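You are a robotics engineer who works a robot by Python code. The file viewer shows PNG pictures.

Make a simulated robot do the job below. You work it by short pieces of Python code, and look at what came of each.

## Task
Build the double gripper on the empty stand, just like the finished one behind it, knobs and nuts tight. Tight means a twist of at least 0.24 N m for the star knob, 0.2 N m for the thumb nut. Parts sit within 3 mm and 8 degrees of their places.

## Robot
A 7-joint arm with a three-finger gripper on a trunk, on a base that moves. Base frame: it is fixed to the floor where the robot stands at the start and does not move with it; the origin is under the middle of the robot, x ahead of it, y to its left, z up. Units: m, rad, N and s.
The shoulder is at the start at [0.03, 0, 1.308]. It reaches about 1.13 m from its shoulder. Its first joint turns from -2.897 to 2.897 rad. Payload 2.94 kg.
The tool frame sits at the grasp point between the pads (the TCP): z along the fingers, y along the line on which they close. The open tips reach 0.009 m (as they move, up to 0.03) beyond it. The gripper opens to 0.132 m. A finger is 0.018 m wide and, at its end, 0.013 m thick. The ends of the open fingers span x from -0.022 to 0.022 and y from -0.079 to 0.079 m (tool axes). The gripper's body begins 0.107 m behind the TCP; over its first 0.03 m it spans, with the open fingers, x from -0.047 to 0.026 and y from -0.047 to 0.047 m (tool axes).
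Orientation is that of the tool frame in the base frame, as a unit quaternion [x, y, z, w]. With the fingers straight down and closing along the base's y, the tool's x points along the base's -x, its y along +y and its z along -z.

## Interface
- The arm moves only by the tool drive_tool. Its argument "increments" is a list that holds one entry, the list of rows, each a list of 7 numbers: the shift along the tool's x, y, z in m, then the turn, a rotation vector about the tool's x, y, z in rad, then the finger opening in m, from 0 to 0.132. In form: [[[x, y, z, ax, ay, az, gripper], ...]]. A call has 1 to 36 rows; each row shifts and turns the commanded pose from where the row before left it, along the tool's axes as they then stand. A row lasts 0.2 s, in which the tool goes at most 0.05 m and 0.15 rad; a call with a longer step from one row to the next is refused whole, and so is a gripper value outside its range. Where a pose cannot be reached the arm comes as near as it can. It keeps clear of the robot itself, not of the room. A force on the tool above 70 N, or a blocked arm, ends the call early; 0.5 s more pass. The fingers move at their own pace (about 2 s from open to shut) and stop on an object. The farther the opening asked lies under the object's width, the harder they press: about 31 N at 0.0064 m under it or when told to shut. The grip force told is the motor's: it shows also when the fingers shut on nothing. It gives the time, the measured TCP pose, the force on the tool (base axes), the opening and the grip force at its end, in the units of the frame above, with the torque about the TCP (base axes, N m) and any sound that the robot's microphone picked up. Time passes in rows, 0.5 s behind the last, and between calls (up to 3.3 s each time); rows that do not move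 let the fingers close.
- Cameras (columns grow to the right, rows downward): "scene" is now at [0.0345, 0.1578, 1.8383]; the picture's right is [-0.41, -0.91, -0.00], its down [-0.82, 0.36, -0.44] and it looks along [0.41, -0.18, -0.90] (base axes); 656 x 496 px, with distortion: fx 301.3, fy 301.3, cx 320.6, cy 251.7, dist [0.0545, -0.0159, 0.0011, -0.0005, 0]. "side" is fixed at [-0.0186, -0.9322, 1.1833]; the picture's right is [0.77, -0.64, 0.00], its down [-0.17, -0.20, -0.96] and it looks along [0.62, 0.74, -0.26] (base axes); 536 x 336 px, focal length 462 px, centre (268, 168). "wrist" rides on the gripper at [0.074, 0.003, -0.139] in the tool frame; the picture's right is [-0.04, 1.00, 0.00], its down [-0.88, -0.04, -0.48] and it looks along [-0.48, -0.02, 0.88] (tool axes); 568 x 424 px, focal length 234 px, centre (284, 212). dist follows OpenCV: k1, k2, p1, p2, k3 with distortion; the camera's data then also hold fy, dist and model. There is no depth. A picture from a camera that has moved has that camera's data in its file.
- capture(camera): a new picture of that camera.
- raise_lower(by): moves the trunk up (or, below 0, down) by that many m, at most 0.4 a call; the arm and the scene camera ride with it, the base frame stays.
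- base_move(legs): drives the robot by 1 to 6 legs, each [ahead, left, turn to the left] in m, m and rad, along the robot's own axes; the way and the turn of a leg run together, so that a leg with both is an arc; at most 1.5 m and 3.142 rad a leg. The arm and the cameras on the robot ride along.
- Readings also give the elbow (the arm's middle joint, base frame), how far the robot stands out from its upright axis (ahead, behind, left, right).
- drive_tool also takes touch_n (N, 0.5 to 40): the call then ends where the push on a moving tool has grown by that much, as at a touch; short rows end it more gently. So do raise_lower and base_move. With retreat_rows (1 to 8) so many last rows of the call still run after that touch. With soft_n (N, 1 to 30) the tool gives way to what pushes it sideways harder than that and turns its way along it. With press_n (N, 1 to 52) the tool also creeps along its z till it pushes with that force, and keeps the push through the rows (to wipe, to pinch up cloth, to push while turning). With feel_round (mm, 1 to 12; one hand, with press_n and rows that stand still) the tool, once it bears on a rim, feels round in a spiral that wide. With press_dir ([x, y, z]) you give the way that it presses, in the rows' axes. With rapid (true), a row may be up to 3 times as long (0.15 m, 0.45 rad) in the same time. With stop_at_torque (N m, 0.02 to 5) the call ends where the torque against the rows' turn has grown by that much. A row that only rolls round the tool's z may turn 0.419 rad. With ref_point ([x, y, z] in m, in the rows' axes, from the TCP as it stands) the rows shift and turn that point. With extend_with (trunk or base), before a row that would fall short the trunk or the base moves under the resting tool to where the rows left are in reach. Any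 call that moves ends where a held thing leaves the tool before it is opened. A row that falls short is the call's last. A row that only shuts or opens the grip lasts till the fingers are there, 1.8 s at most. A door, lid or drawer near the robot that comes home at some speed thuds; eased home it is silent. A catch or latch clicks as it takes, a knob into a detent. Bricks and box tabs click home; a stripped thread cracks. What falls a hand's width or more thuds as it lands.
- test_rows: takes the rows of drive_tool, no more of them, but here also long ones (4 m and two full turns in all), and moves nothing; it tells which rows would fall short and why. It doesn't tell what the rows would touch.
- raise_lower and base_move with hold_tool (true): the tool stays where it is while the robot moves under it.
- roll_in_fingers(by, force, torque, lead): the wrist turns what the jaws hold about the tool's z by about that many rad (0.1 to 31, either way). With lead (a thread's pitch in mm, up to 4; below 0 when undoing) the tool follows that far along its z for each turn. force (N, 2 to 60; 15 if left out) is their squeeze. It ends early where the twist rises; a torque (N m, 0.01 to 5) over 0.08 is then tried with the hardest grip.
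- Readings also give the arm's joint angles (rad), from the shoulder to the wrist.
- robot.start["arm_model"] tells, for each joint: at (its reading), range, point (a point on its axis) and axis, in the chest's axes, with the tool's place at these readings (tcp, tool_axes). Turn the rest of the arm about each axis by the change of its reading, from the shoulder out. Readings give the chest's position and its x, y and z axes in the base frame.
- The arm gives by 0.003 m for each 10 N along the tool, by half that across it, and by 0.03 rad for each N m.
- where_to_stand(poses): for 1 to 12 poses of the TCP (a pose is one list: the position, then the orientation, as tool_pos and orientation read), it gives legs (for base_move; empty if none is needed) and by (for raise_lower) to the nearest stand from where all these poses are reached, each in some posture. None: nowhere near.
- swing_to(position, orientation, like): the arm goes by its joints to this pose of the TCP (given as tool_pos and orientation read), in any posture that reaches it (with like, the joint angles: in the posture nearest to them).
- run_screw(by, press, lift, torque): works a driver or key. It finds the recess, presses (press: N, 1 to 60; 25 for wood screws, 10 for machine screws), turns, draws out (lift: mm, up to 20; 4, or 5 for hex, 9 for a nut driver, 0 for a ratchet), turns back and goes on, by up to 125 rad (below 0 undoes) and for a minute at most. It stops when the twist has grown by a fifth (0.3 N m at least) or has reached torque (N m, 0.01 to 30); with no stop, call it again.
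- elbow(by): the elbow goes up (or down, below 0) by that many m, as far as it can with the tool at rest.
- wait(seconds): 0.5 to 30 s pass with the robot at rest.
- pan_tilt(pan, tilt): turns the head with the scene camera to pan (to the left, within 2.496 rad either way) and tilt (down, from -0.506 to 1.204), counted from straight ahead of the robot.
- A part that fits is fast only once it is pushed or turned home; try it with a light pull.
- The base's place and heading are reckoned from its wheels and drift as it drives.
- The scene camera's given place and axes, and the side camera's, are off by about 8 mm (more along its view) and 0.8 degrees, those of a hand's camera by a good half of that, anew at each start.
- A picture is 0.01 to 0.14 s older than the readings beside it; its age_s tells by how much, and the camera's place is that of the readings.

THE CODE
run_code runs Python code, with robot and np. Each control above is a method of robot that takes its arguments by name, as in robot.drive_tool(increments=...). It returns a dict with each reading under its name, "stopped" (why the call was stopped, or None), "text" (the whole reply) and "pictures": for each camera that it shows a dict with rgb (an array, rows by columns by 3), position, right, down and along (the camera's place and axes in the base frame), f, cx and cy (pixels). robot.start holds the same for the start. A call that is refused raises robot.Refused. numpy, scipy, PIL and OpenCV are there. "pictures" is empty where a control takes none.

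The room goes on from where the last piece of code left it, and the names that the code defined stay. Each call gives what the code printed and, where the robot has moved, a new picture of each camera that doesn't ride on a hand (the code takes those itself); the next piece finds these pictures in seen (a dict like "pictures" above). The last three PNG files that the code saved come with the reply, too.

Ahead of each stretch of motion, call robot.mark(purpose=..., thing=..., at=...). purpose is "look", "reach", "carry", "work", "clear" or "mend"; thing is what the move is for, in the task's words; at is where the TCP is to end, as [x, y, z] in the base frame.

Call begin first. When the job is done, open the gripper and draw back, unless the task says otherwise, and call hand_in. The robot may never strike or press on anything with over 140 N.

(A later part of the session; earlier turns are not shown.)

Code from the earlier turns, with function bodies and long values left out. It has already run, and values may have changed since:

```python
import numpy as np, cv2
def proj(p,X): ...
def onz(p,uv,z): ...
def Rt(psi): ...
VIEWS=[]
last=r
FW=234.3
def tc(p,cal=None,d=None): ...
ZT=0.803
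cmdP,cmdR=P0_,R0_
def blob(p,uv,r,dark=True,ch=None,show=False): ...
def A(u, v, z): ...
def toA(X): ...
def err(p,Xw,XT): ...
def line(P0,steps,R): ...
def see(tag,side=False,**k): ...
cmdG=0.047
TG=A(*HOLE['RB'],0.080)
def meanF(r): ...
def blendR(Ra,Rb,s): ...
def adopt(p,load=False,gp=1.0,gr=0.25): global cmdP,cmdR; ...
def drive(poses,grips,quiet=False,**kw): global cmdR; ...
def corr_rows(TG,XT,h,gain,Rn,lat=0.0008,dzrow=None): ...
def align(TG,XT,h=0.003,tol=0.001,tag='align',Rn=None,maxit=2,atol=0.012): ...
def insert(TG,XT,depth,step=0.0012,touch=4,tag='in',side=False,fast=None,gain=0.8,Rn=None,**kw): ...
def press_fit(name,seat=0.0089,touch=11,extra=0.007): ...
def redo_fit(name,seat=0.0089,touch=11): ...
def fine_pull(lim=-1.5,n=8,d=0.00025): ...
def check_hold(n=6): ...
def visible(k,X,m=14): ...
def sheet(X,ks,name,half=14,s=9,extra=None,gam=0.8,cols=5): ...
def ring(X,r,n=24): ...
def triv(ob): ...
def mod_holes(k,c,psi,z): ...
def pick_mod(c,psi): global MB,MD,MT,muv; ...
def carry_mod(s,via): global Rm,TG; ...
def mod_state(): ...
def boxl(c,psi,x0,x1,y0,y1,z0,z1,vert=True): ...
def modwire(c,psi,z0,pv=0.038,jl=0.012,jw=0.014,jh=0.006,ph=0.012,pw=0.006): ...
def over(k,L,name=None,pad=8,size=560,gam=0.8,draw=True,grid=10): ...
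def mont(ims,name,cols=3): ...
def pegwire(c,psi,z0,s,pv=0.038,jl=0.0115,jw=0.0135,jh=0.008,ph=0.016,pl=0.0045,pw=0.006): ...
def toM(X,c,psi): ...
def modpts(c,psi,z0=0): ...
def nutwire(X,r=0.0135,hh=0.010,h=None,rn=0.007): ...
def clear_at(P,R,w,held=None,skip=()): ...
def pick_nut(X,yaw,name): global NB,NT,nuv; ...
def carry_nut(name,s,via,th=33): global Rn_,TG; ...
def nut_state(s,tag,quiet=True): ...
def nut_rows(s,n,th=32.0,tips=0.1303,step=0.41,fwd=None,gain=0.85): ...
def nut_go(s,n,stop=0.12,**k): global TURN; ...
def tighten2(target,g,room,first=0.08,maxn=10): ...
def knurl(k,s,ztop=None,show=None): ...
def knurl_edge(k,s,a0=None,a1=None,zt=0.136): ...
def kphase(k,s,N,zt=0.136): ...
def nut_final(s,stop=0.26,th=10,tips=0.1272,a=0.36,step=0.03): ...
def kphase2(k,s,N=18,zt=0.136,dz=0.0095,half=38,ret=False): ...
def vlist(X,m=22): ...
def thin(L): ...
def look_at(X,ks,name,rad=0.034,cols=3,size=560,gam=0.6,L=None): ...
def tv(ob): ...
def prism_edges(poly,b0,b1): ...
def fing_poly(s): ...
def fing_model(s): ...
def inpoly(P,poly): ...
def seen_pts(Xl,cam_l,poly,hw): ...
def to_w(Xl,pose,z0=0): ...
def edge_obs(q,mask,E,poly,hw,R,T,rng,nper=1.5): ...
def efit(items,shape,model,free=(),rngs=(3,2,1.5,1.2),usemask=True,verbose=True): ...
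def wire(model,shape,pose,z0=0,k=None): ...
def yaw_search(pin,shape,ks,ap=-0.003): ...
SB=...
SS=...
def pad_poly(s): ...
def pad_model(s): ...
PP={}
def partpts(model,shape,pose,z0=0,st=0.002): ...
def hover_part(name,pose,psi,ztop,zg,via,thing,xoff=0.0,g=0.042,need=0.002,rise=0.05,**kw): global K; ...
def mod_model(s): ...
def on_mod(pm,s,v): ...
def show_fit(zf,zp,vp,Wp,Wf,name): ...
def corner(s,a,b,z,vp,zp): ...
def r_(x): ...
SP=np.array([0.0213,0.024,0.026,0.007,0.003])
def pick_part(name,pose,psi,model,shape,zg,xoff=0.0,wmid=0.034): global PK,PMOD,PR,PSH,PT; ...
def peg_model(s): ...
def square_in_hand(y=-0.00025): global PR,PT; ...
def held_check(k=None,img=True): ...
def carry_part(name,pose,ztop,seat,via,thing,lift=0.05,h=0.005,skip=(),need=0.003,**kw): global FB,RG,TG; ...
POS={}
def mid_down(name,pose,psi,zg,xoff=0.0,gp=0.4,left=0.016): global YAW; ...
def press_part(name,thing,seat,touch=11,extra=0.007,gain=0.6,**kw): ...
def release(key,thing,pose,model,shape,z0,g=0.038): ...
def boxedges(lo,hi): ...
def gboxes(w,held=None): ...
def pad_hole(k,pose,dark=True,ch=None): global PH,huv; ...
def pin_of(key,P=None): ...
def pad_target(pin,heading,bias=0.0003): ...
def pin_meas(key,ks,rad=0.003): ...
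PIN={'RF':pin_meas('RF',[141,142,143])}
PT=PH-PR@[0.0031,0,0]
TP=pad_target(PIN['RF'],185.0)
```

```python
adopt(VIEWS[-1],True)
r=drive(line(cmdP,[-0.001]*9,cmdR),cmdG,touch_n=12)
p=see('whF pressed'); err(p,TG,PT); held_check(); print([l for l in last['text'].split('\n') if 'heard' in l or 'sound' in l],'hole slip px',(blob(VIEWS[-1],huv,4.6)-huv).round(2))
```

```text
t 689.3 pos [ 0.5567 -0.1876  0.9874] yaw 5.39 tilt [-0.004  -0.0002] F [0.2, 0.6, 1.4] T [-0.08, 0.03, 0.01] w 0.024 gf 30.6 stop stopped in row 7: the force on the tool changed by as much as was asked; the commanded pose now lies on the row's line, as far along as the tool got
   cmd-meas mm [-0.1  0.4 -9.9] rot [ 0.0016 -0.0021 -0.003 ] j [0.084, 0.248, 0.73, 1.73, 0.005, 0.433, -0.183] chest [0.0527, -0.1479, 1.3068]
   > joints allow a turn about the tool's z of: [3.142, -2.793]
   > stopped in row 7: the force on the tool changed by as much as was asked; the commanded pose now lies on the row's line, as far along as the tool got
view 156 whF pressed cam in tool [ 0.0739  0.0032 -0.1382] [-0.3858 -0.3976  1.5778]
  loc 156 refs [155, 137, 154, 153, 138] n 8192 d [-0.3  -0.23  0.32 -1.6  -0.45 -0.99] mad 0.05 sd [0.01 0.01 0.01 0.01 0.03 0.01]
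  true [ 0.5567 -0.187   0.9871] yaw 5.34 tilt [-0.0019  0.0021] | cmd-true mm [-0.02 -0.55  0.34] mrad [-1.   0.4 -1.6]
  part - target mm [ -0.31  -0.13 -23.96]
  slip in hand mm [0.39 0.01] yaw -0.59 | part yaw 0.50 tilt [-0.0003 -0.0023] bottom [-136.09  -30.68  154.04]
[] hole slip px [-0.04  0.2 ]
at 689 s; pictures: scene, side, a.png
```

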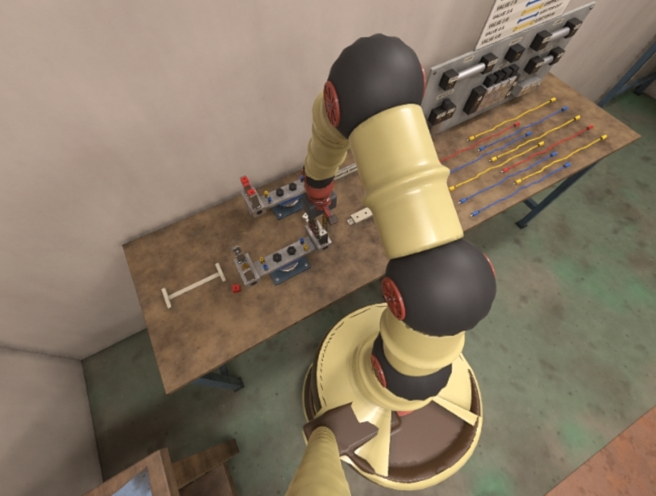

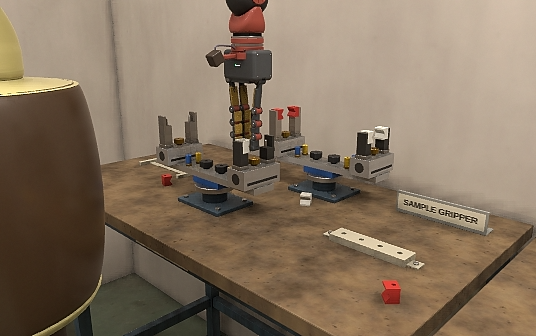

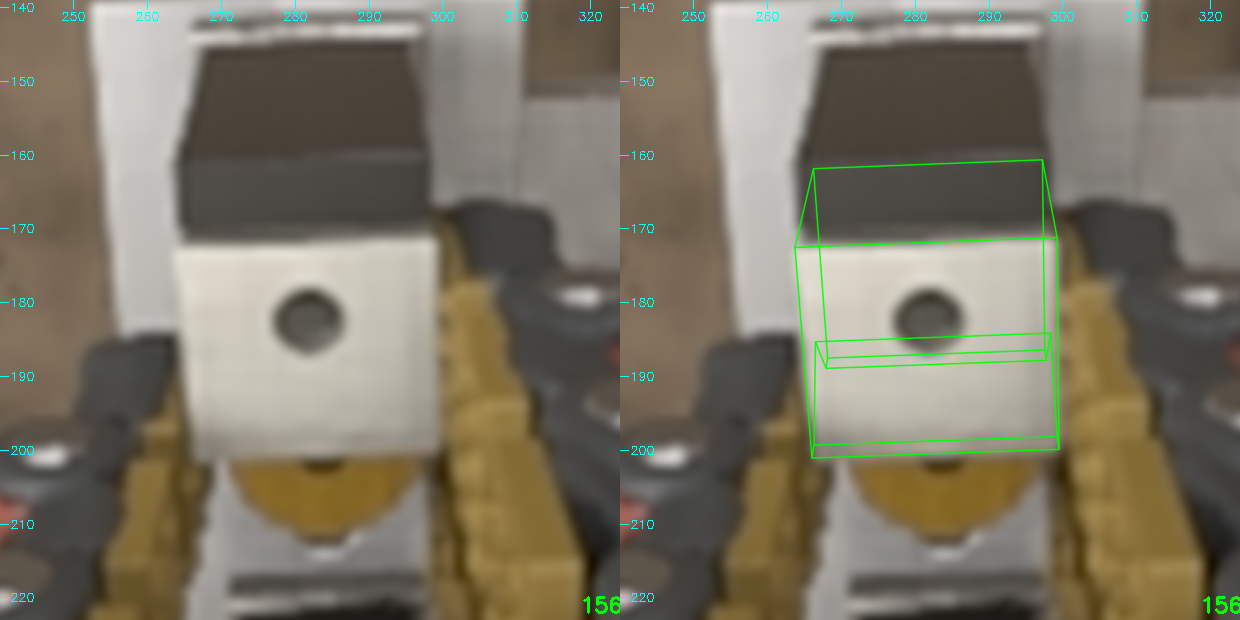

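```python
release('pRF','white pad',TP,pad_model,SP,0.154)
k=hover_part('whB',PP['whB'],34.37,0.026,0.005,[([0.675,-0.2,1.035],28)],'white pad',xoff=-0.0122,rise=0.062)
ps,_,_=efit([(PP['whB'],0,[k])],SP,pad_model); print((ps[0]-PP['whB'])*[1e3,1e3,1]); pose=ps[0]
over(k,wire(pad_model,SP,pose),'a.png',size=700,pad=22)
```

```text
view 157 pRF released cam in tool [ 0.0734  0.0044 -0.1399] [-0.3853 -0.4008  1.577 ]
  loc 157 refs [155, 156, 137, 154, 153] n 8369 d [-0.3  -0.64 -0.69  0.16  0.11 -0.96] mad 0.05 sd [0.01 0.01 0.01 0.01 0.03 0.01]
  true [ 0.5575 -0.1874  0.9865] yaw 5.34 tilt [-0.0026  0.0015] | cmd-true mm [-0.82  0.25  0.11] mrad [ 2.3 -1.3 -0.5]
  n 66 mad 0.11 shape [21.3 24.  26.   7.   3. ] poses [[0.54166, -0.18882, 185.82]]
  placed [-136.2   -30.88] off [-0.5  -0.25  0.82]
  rows 13 clear [('onpRF', 6.9, 0), ('onRF', 7.6, 0), ('whB', 10.8, 12), ('onRB', 20.4, 6), ('modRon', 21.1, 0)]
t 693.6 pos [ 0.7075 -0.2044  0.8624] yaw 34.44 tilt [0.0007 0.0044] F [0.4, -1.1, -0.4] T [-0.01, 0.02, 0.01] w 0.0422 gf 0.1 stop None
   cmd-meas mm [ 1.3  0.9 -0.5] rot [-0.0044  0.0007 -0.0012] j [0.091, 0.763, 0.618, 1.234, 0.009, 0.52, -0.702] chest [0.0563, -0.1488, 1.3066]
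   > joints allow a turn about the tool's z of: [3.665, -2.269]
view 158 over whB cam in tool [ 0.0719  0.0035 -0.1392] [-0.3802 -0.4025  1.5753]
  loc 158 refs [106, 144, 29, 25, 145] n 1103 d [-0.53 -0.42 -0.52  2.19  2.91  0.12] mad 0.06 sd [0.02 0.02 0.02 0.08 0.28 0.06]
  true [ 0.7088 -0.2034  0.8622] yaw 34.50 tilt [0.0009 0.0047] | cmd-true mm [-0.02 -0.03 -0.36] mrad [-4.7  0.9 -2.3]
  n 92 mad 0.32 shape [21.3 24.  26.   7.   3. ] poses [[0.7186, -0.19646, 34.12]]
[-0.23958638  0.11055971 -0.24416579]
at 694 s; pictures: scene, side, b.png, a.png
```

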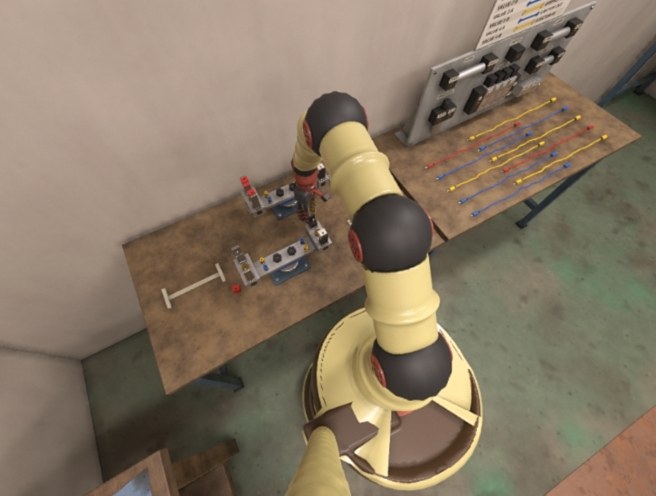

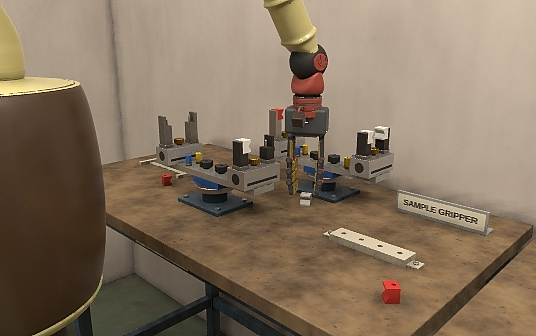

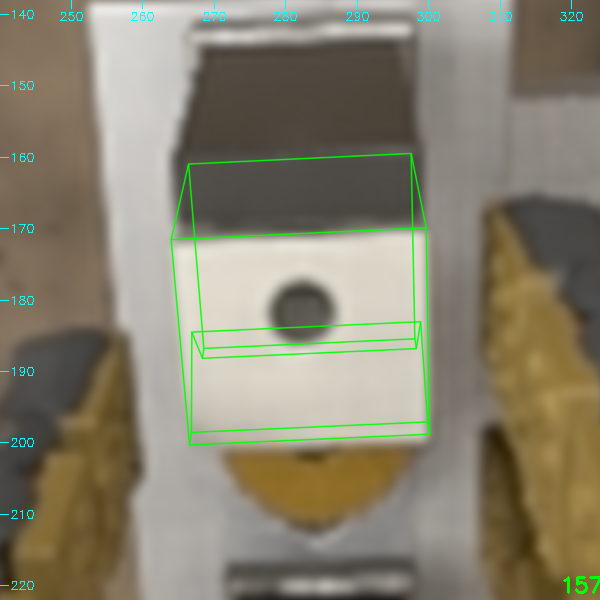

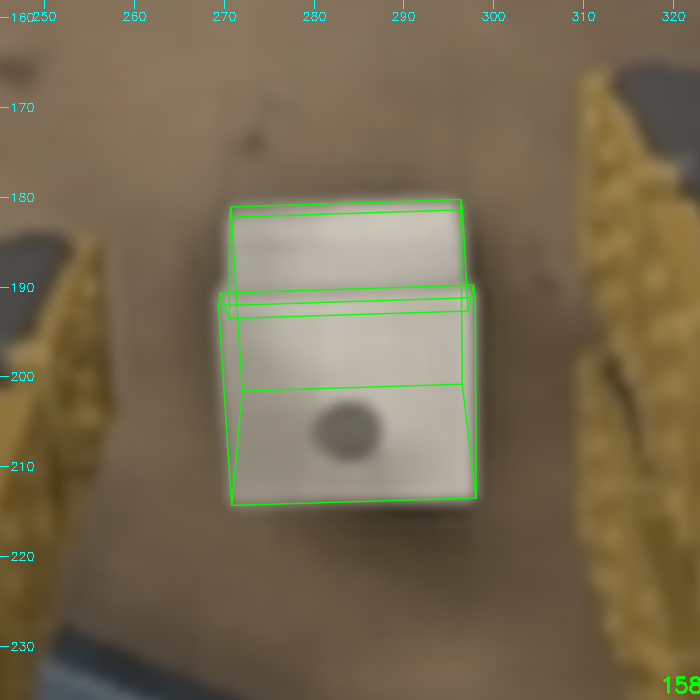

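```python
ps=pick_part('whB',pose,34.3,pad_model,SP,0.005,xoff=-0.013); pad_hole(PK,ps)
PIN['RB']=pin_meas('RB',[142,143]); print([k for k in range(150,len(VIEWS)) if visible(k,pin_of('RB'),10) is not None])
```

```text
t 695.6 pos [ 0.7068 -0.2045  0.8344] yaw 34.55 tilt [ 0.005  -0.0026] F [0.0, -0.7, 1.1] T [-0.01, 0.01, -0.02] w 0.024 gf 30.9 stop None
   cmd-meas mm [ 1.1  0.7 -0.5] rot [ 0.0038  0.0048 -0.0044] j [0.087, 0.813, 0.627, 1.206, 0.002, 0.485, -0.691] chest [0.0564, -0.1488, 1.3066]
   > joints allow a turn about the tool's z of: [3.665, -2.269]
view 159 whB gripped cam in tool [ 0.0734  0.0038 -0.1372] [-0.3836 -0.3989  1.5788]
  loc 159 refs [158, 106, 29, 144, 25] n 1161 d [-0.33  0.59  0.65  0.5   0.49  0.25] mad 0.05 sd [0.01 0.01 0.01 0.09 0.24 0.06]
  true [ 0.7066 -0.2027  0.8333] yaw 34.49 tilt [0.0045 0.0001] | cmd-true mm [ 1.3  -1.14  0.51] mrad [ 1.1  4.3 -3.4]
  n 98 mad 0.11 shape [21.3 24.  26.   7.   3. ] poses [[0.71813, -0.19514, 33.06]]
  moved [-0.47  1.32 -1.06] in hand [-13.65  -0.27  35.23] yaw in hand -1.43
   blob [283.54 225.54   4.     0.08  -0.04] mad 0.04
  in hand mm [-17.    -0.54   9.25] uv [283.54 225.54]
  hole - centre in pad frame [ 3.25 -0.12  0.  ]
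RB pin [[-135.77, 34.42], [-135.61, 34.39]] model [-135.81   33.81]
[153, 154, 155, 156, 157]
at 696 s; pictures: scene, side, a.png
```

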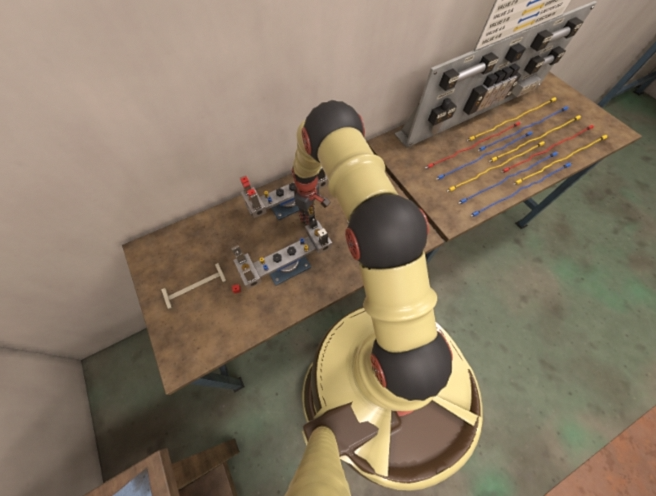

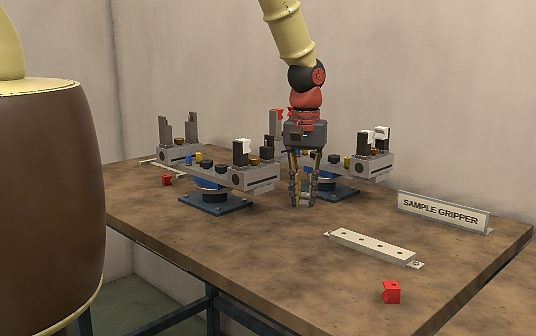

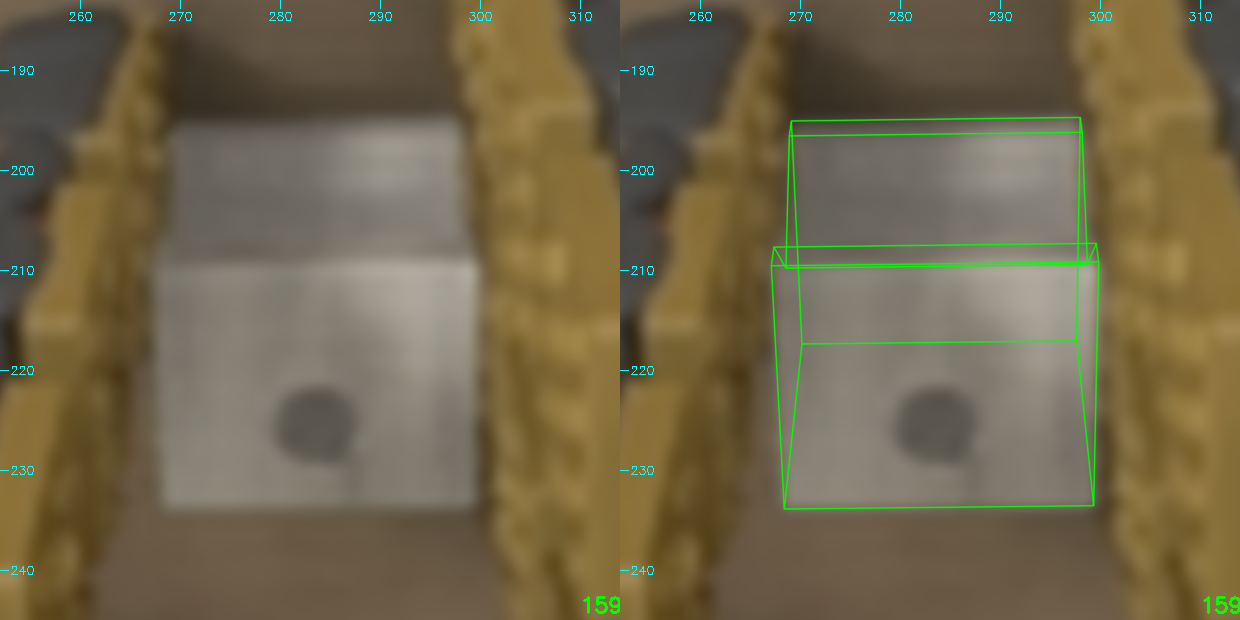

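```python
ps_,_,_=efit([(POS['RB'],0.128,[143,153,154,155,157])],SB,fing_model,rngs=(2,1.5,1.2),usemask=True); POS['RB']=ps_[0]; print((toA(np.r_[ps_[0][:2],ZT])*1e3).round(2))
PIN['RB']=(PIN['RB']+pin_meas('RB',[153,154,157])+pin_of('RB'))/3; print(toA(PIN['RB'])*1e3)
sheet(pin_of('RB'),[143,153,154,155,157],'b.png',half=22,s=7,extra=wire(fing_model,SB,POS['RB'],0.128)+[ring(np.r_[PIN['RB'][:2],ZT+0.1686],0.003)],gam=0.6)
PT=PH-PR@[0.0031,0,0]
TP=pad_target(PIN['RB'],(POS['RB'][2]+4.9)/2)
carry_part('whB',TP,0.178,0.024,[([0.685,-0.197,1.045],22)],'white pad',lift=0.10)
print('hole slip px',(blob(VIEWS[-1],huv,4.0)-huv).round(2))
```

```text
n 543 mad 0.26 shape [21.48 23.42  6.54 25.9  49.57] poses [[0.61006, -0.18244, 6.11]]
[-135.62   37.81    0.  ]
RB pin [[-135.83, 34.45], [-136.0, 34.66], [-136.31, 34.68]] model [-135.71   33.71]
[-135.81464492   34.23969472  168.83333333]
  rows 19 clear [('onRB', 5.4, 18), ('onpRF', 16.7, 18), ('modRon', 37.2, 0), ('onRF', 37.9, 18), ('sample', 46.2, 0)]
t 699.6 pos [ 0.5909 -0.186   1.0172] yaw 7.11 tilt [-0.002  -0.0001] F [-0.6, -0.2, -0.1] T [-0.01, -0.03, 0.01] w 0.024 gf 30.9 stop None
   cmd-meas mm [-1.7  1.5 -0.9] rot [-0.0019 -0.006  -0.0031] j [0.073, 0.255, 0.682, 1.672, 0.0, 0.527, -0.199] chest [0.0553, -0.1478, 1.3061]
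   > joints allow a turn about the tool's z of: [3.142, -2.793]
view 160 whB pre cam in tool [ 0.0757  0.0046 -0.1388] [-0.3842 -0.4006  1.5776]
  loc 160 refs [79, 156, 141, 155, 142] n 6783 d [ 0.78 -0.46 -0.12 -0.9  -0.38  0.43] mad 0.06 sd [0.01 0.01 0.01 0.02 0.04 0.01]
  true [ 0.5902 -0.185   1.0171] yaw 7.11 tilt [0.001  0.0002] | cmd-true mm [-0.92  0.48 -0.78] mrad [-2.2 -3.  -3. ]
  part - target mm [ 0.81 -0.37  5.74]
  slip in hand mm [-0.39 -0.12] yaw 0.28 | part yaw 0.84 tilt [ 0.0031 -0.0022] bottom [-136.29   31.62  183.74]
hole slip px [-0.07 -0.11]
at 700 s; pictures: scene, side, b.png, a.png
```

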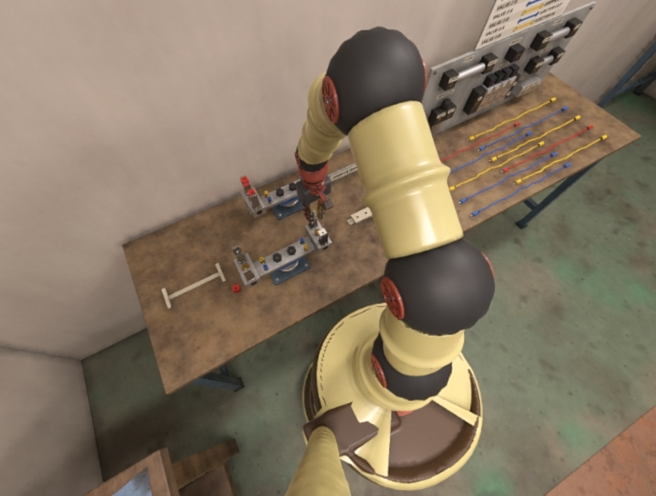

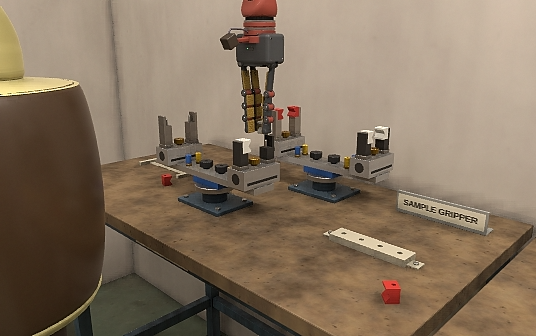

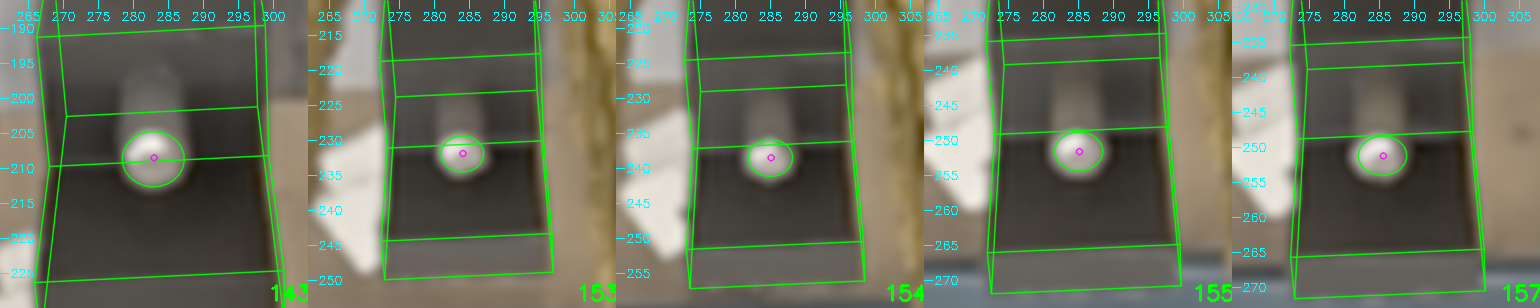

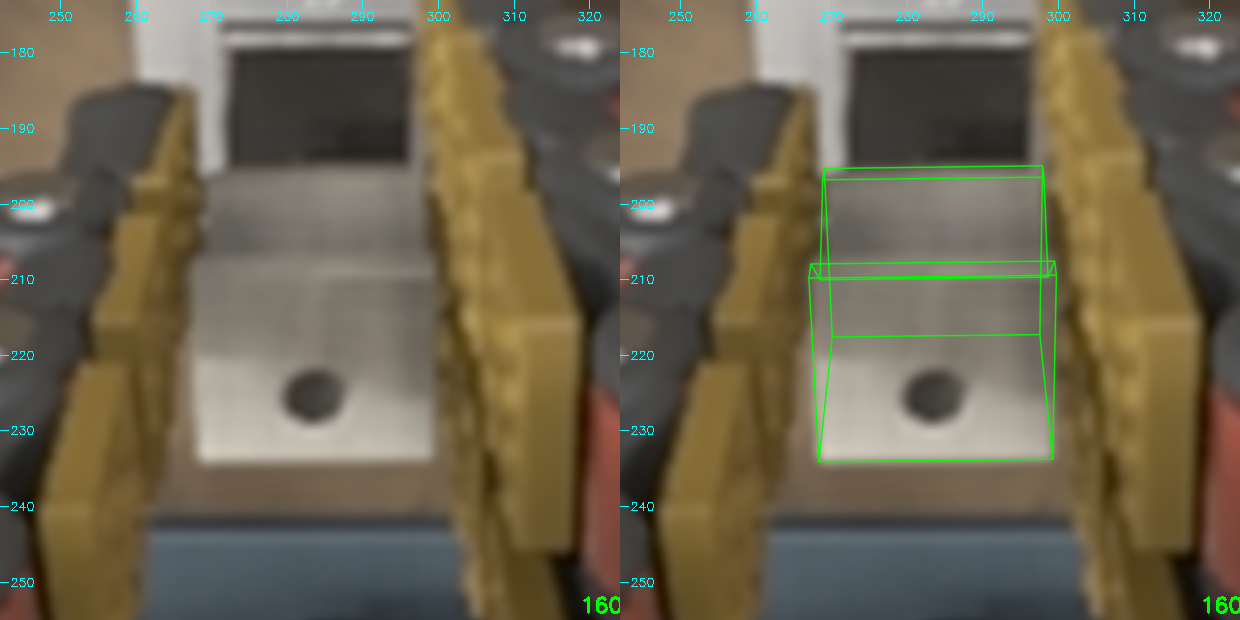

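```python
p,e=insert(TG,PT,0.004,step=0.0015,touch=3,tag='whB by plate',gain=1.1); held_check(); print('hole slip px',(blob(VIEWS[-1],huv,4.0)-huv).round(2))
```

```text
t 701.5 pos [ 0.5885 -0.1859  1.0042] yaw 7.22 tilt [0.002  0.0001] F [1.3, 0.3, 0.5] T [0.0, -0.03, -0.01] w 0.024 gf 30.7 stop None
   cmd-meas mm [0.8 1.3 1.9] rot [-0.0016 -0.0013 -0.0043] j [0.073, 0.272, 0.693, 1.665, 0.0, 0.504, -0.199] chest [0.0553, -0.1477, 1.3061]
   > joints allow a turn about the tool's z of: [3.142, -2.793]
view 161 whB by plate cam in tool [ 0.0731  0.0045 -0.1399] [-0.381  -0.4002  1.5779]
  loc 161 refs [79, 160, 156, 141, 155] n 7249 d [ 0.01 -0.05  0.11  0.77  1.   -0.99] mad 0.06 sd [0.01 0.01 0.01 0.02 0.04 0.01]
  true [ 0.5893 -0.1846  1.0053] yaw 7.12 tilt [0.0015 0.0002] | cmd-true mm [0.02 0.02 0.83] mrad [-1.6 -1.7 -2.5]
  part - target mm [-0.08  0.02 -6.08]
  slip in hand mm [ 0.02 -0.14] yaw -0.93 | part yaw 0.85 tilt [ 0.0025 -0.0021] bottom [-135.82   30.76  171.92]
hole slip px [-0.07 -0.12]
at 702 s; pictures: scene, side, a.png
```

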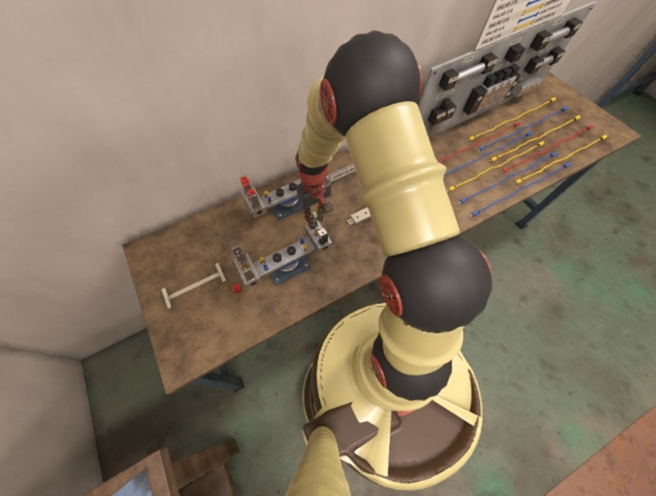

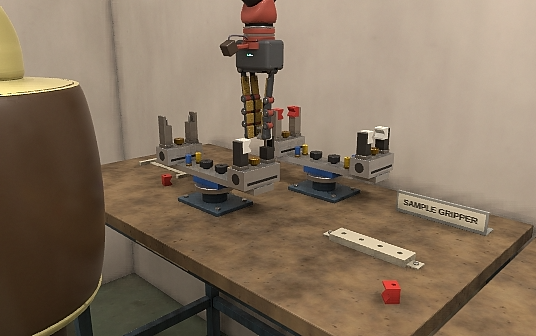

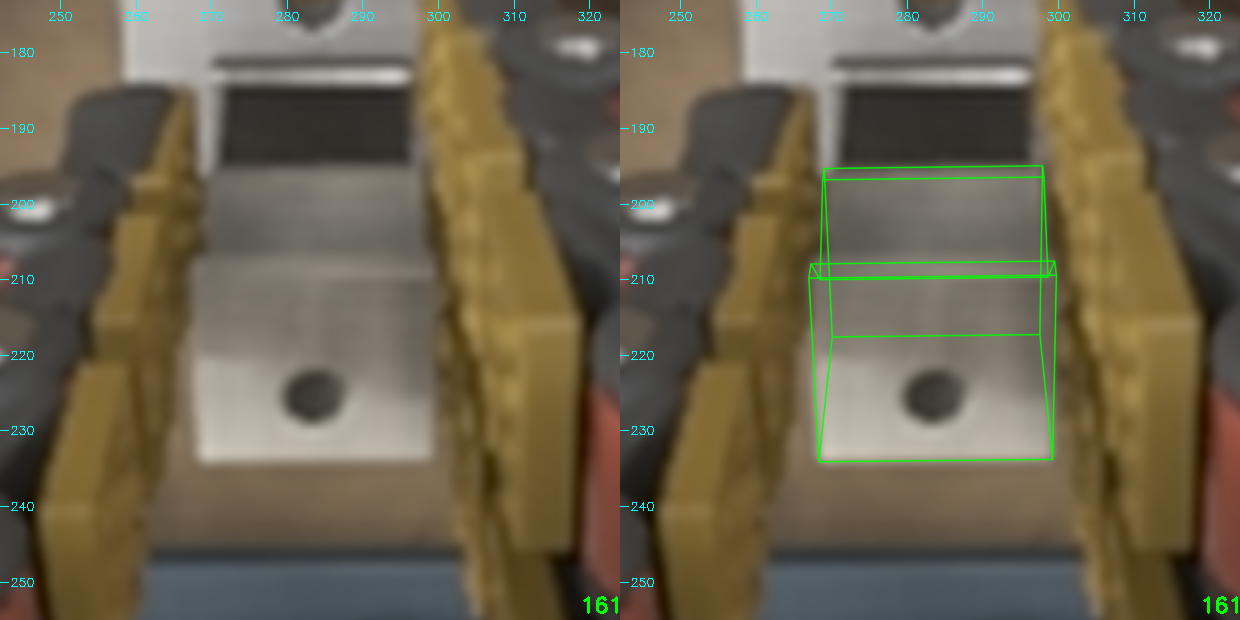

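```python
e=press_part('whB','white pad',0.024,touch=8,extra=0.006,gain=0.3,soft_n=1.0); print('hole slip px',(blob(VIEWS[-1],huv,4.0)-huv).round(2))
```

```text
t 705.7 pos [ 0.5887 -0.1852  0.9868] yaw 7.22 tilt [ 0.0021 -0.0019] F [-1.2, 0.6, 2.4] T [0.01, -0.07, -0.02] w 0.024 gf 30.8 stop stopped in row 19: the force on the tool changed by as much as was asked; the commanded pose now lies on the row's line, as far along as the tool got
   cmd-meas mm [ 0.6  0.6 -6.5] rot [ 0.0008 -0.0007 -0.0037] j [0.073, 0.302, 0.707, 1.651, 0.0, 0.476, -0.199] chest [0.055, -0.1477, 1.3061]
   > joints allow a turn about the tool's z of: [3.142, -2.793]
   > stopped in row 19: the force on the tool changed by as much as was asked; the commanded pose now lies on the row's line, as far along as the tool got
view 162 whB in cam in tool [ 0.073   0.0037 -0.1382] [-0.3829 -0.3977  1.579 ]
  loc 162 refs [79, 161, 160, 142, 156] n 6999 d [ 0.05 -0.37  1.35 -0.54  0.32 -0.47] mad 0.06 sd [0.01 0.01 0.01 0.02 0.04 0.01]
  true [ 0.5896 -0.1846  0.9874] yaw 7.13 tilt [ 0.0016 -0.0002] | cmd-true mm [-0.91 -0.62 -0.59] mrad [-1.  -1.1 -1.3]
  part - target mm [  0.28  -0.   -23.98]
  slip in hand mm [ 0.36 -0.12] yaw -0.57 | part yaw 0.86 tilt [ 0.0024 -0.0017] bottom [-135.88   31.11  154.02]
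  sound []
hole slip px [-0.06 -0.13]
at 706 s; pictures: scene, side, a.png
```

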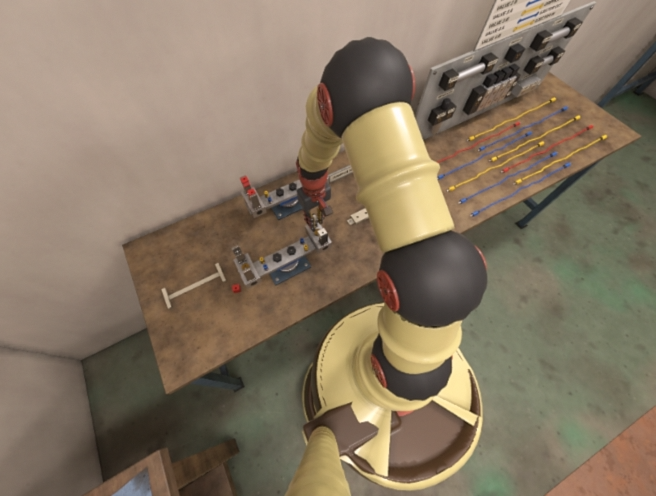

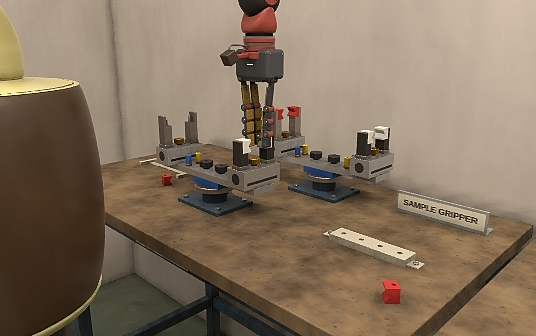

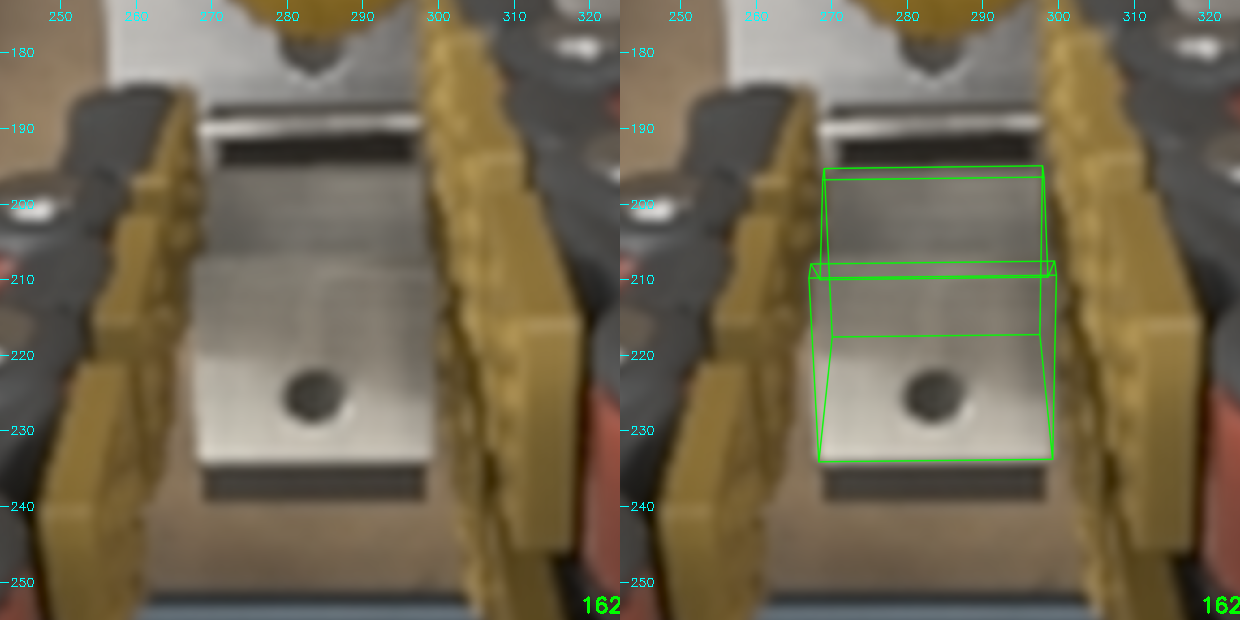

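```python
release('pRB','white pad',TP,pad_model,SP,0.154)
k=hover_part('red1',PP['red1'],-41.37,0.026,0.005,[([0.545,-0.43,1.0],-25)],'red pad',xoff=-0.0125,rise=0.062)
ps,_,_=efit([(PP['red1'],0,[k])],SP,pad_model); print((ps[0]-PP['red1'])*[1e3,1e3,1]); pose=ps[0]
over(k,wire(pad_model,SP,pose),'a.png',size=700,pad=22)
```

```text
view 163 pRB released cam in tool [ 0.0731  0.0022 -0.1397] [-0.3833 -0.3991  1.5784]
  loc 163 refs [162, 79, 161, 160, 156] n 7331 d [ 0.63  0.93 -0.35 -0.51  0.85 -0.71] mad 0.05 sd [0.01 0.01 0.01 0.02 0.04 0.01]
  true [ 0.5887 -0.1844  0.9871] yaw 7.13 tilt [ 0.0023 -0.0009] | cmd-true mm [ 1.14 -0.31 -0.4 ] mrad [0.2 2.1 0.2]
  n 96 mad 0.22 shape [21.3 24.  26.   7.   3. ] poses [[0.60316, -0.18332, 4.6]]
  placed [-135.9    30.86] off [ 0.02 -0.05 -0.91]
  rows 17 clear [('onpRB', 6.2, 0), ('onRB', 8.2, 0), ('red1', 10.8, 16), ('onpRF', 12.6, 0), ('modRon', 22.0, 0)]
t 710.8 pos [ 0.5148 -0.5671  0.8605] yaw -41.47 tilt [0.0007 0.0019] F [-0.2, 0.3, 0.3] T [-0.03, -0.03, 0.0] w 0.0418 gf 0.0 stop None
   cmd-meas mm [0.1 3.2 1.4] rot [-0.0019  0.0007  0.0018] j [0.764, 0.707, 0.663, 1.297, 0.007, 0.469, -0.045] chest [0.0545, -0.1524, 1.3062]
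   > joints allow a turn about the tool's z of: [2.967, -2.967]
view 164 over red1 cam in tool [ 0.0749  0.0044 -0.1388] [-0.3819 -0.4002  1.5795]
  loc 164 refs [2, 74, 86, 38, 144] n 853 d [ 0.41 -0.06  0.42  0.43 -1.16 -0.35] mad 0.08 sd [0.02 0.03 0.06 0.32 0.14 0.09]
  true [ 0.5155 -0.5657  0.8608] yaw -41.63 tilt [0.0026 0.0018] | cmd-true mm [-0.58  1.71  1.04] mrad [-1.8  2.6  4.5]
  n 92 mad 0.19 shape [21.3 24.  26.   7.   3. ] poses [[0.52424, -0.57175, 318.91]]
[-0.01245676  0.45277976  0.27441207]
at 711 s; pictures: scene, side, b.png, a.png
```

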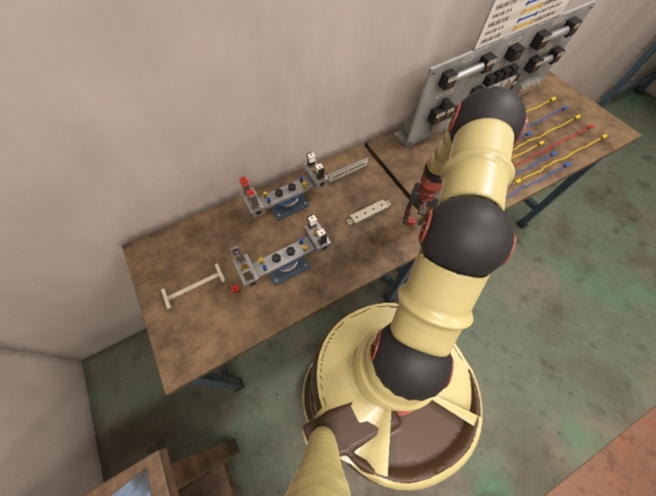

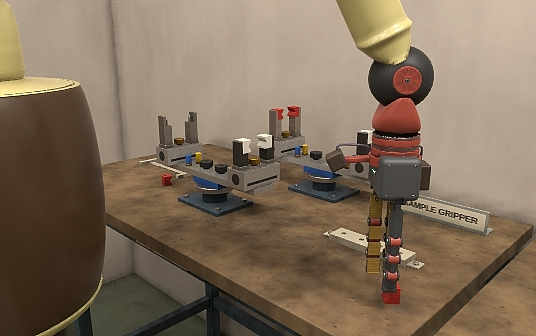

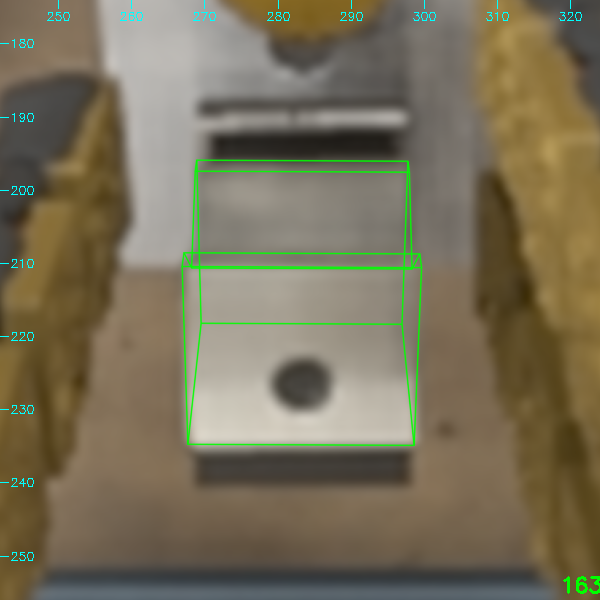

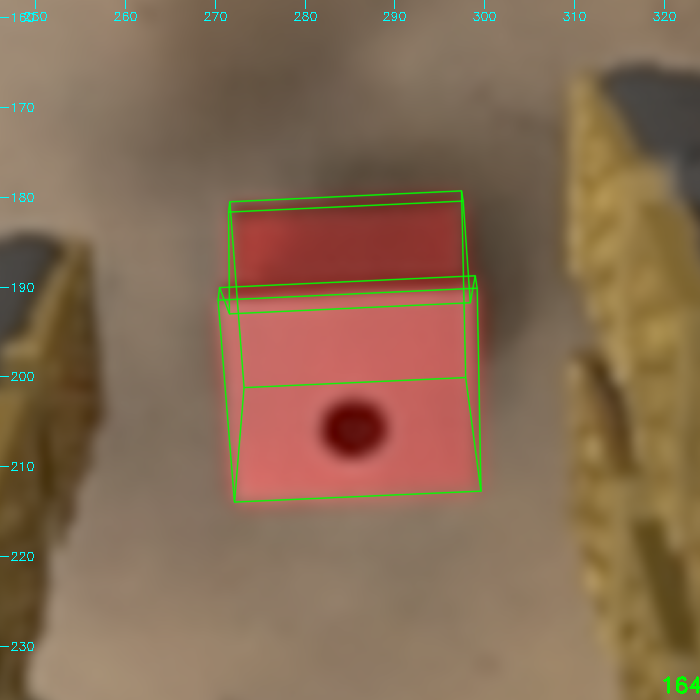

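```python
pose2=pose.copy(); pose2[:2]-=(Rt(-41.2)@[0,0.0005,0])[:2]
ps=pick_part('red1',pose2,-41.2,pad_model,SP,0.005,xoff=-0.0128); pad_hole(PK,ps)
ps_,_,_=efit([(POS['LB'],0.128,[132,146,147,148,149,150])],SS,fing_model,rngs=(2,1.5,1.2),usemask=True); POS['LB']=ps_[0]; print((toA(np.r_[ps_[0][:2],ZT])*1e3).round(2))
sheet(pin_of('LB'),[132,146,147,149,150],'b.png',half=22,s=7,extra=wire(fing_model,SS,POS['LB'],0.128)+[ring(pin_of('LB'),0.003)],gam=0.7); print(toA(pin_of('LB'))*1e3)
```

```text
t 713.3 pos [ 0.5146 -0.5627  0.8332] yaw -41.11 tilt [-0.0005  0.0044] F [0.5, -0.4, -0.4] T [-0.04, 0.0, 0.02] w 0.0241 gf 31.4 stop None
   cmd-meas mm [-0.3 -1.   0.7] rot [-0.004  -0.0011 -0.0015] j [0.761, 0.759, 0.67, 1.265, 0.012, 0.443, -0.054] chest [0.0547, -0.1522, 1.3062]
   > joints allow a turn about the tool's z of: [2.967, -2.967]
view 165 red1 gripped cam in tool [ 0.0731  0.0031 -0.139 ] [-0.384  -0.398   1.5784]
  loc 165 refs [164, 74, 2, 38, 144] n 920 d [-0.02  0.81  0.18 -0.59  0.3  -0.47] mad 0.08 sd [0.02 0.02 0.04 0.37 0.12 0.08]
  true [ 0.5156 -0.5623  0.8334] yaw -41.18 tilt [0.0016 0.0051] | cmd-true mm [-1.32 -1.45  0.47] mrad [-4.6  1.  -0.4]
  n 100 mad 0.17 shape [21.3 24.  26.   7.   3. ] poses [[0.52413, -0.57004, 318.26]]
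  moved [ 0.22  2.09 -0.65] in hand [-11.63  -0.41  35.2 ] yaw in hand -0.56
   blob [283.87 222.71   3.87   0.32  -0.1 ] mad 0.04
  in hand mm [-14.48  -0.19   9.2 ] uv [283.87 222.71]
  hole - centre in pad frame [2.91 0.12 0.  ]
  n 802 mad 0.21 shape [22.01 23.26  7.19 45.05 69.48] poses [[0.5876, 0.08937, 5.08]]
[137.12  38.37   0.  ]
[137.10424331  34.27030685 189.        ]
at 713 s; pictures: scene, side, a.png, b.png
```

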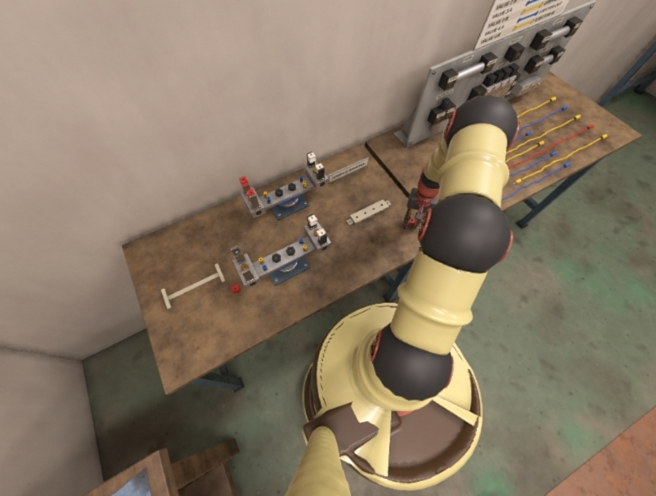

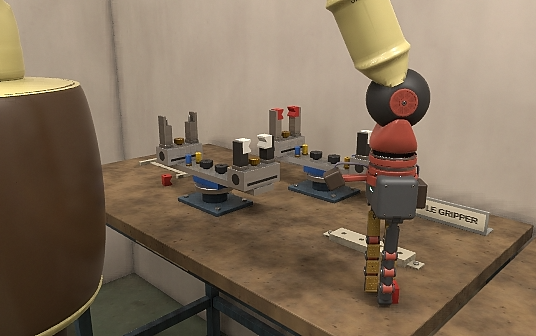

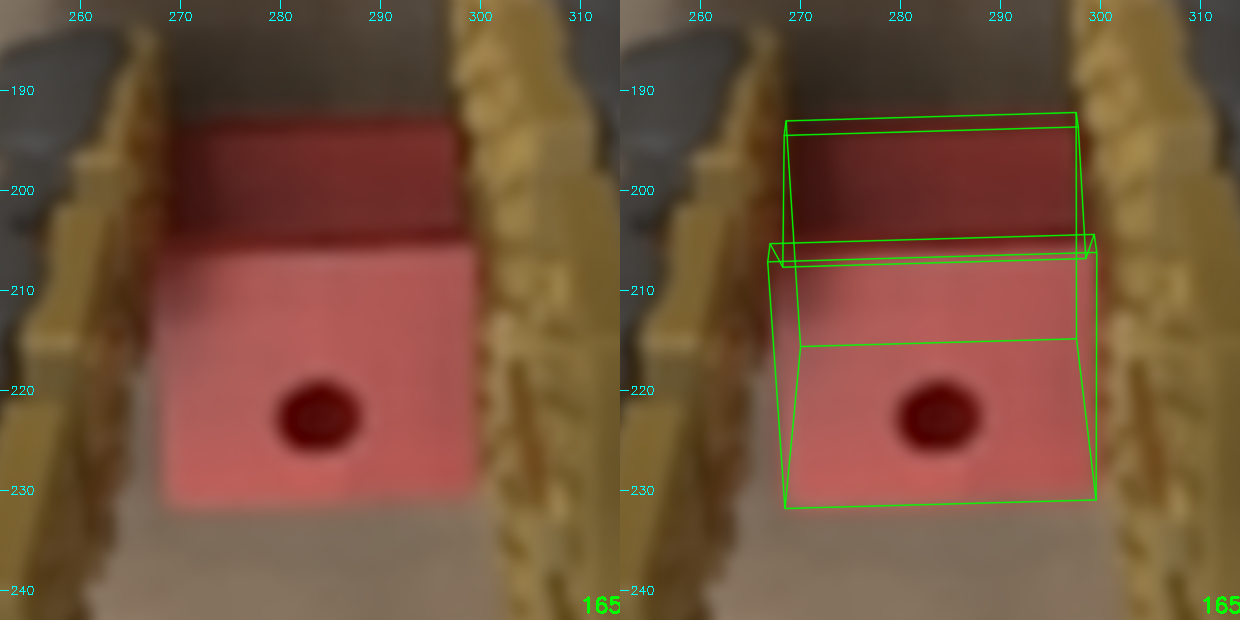

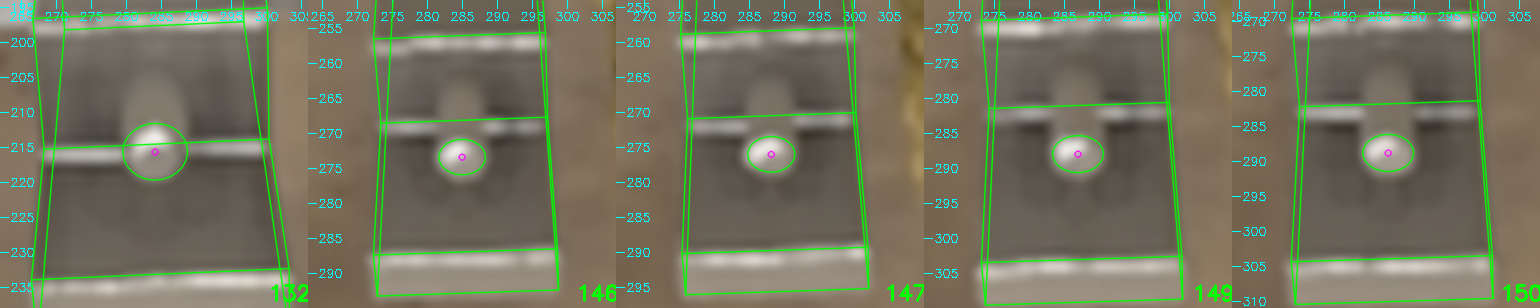

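```python
PIN['LB']=A(0.1371,0.0344,0.189)
PT=PH-PR@[0.0031,0,0]; PR=blendR(PR,np.c_[PR[:,0]*[1,0,1]/np.linalg.norm(PR[:,0]*[1,0,1]),[0,1,0],np.cross(PR[:,0]*[1,0,1]/np.linalg.norm(PR[:,0]*[1,0,1]),[0,1,0])],0.5)
TP=pad_target(PIN['LB'],5.0)
carry_part('red1',TP,0.198,0.024,[([0.545,-0.36,1.045],-25),([0.57,-0.03,1.078],0)],'red pad',lift=0.08)
print('hole slip px',(blob(VIEWS[-1],huv,3.9)-huv).round(2))
```

```text
rows 31 clear [('fingLB', 5.4, 30), ('onLF', 40.3, 30), ('onpRF', 46.6, 14), ('onpRB', 48.9, 14), ('onRF', 52.1, 13)]
t 720.7 pos [0.5673 0.0865 1.035 ] yaw 5.27 tilt [-0.0059 -0.0023] F [0.5, -0.9, 0.8] T [0.01, -0.01, 0.0] w 0.0241 gf 30.8 stop None
   cmd-meas mm [1.6 1.4 1.4] rot [ 0.0045 -0.0035  0.0001] j [-0.45, 0.29, 0.641, 1.604, 0.003, 0.609, 0.354] chest [0.054, -0.1455, 1.3061]
   > joints allow a turn about the tool's z of: [2.618, -3.316]
view 166 red1 pre cam in tool [ 0.074  0.005 -0.14 ] [-0.3825 -0.3991  1.5802]
  loc 166 refs [84, 85, 125, 149, 23] n 3443 d [ 0.19  0.76 -0.46  0.43  0.19  0.63] mad 0.07 sd [0.02 0.02 0.01 0.06 0.08 0.02]
  true [0.5674 0.0893 1.0355] yaw 5.15 tilt [-0.0056 -0.0004] | cmd-true mm [ 1.52 -1.39  0.86] mrad [ 2.7 -3.2  2.2]
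  part - target mm [-1.63  1.27  4.1 ]
  slip in hand mm [ 0.44 -0.12] yaw 0.12 | part yaw 0.03 tilt [0.0032 0.0027] bottom [138.49  29.48 202.1 ]
hole slip px [-0.   -0.08]
at 721 s; pictures: scene, side, a.png
```

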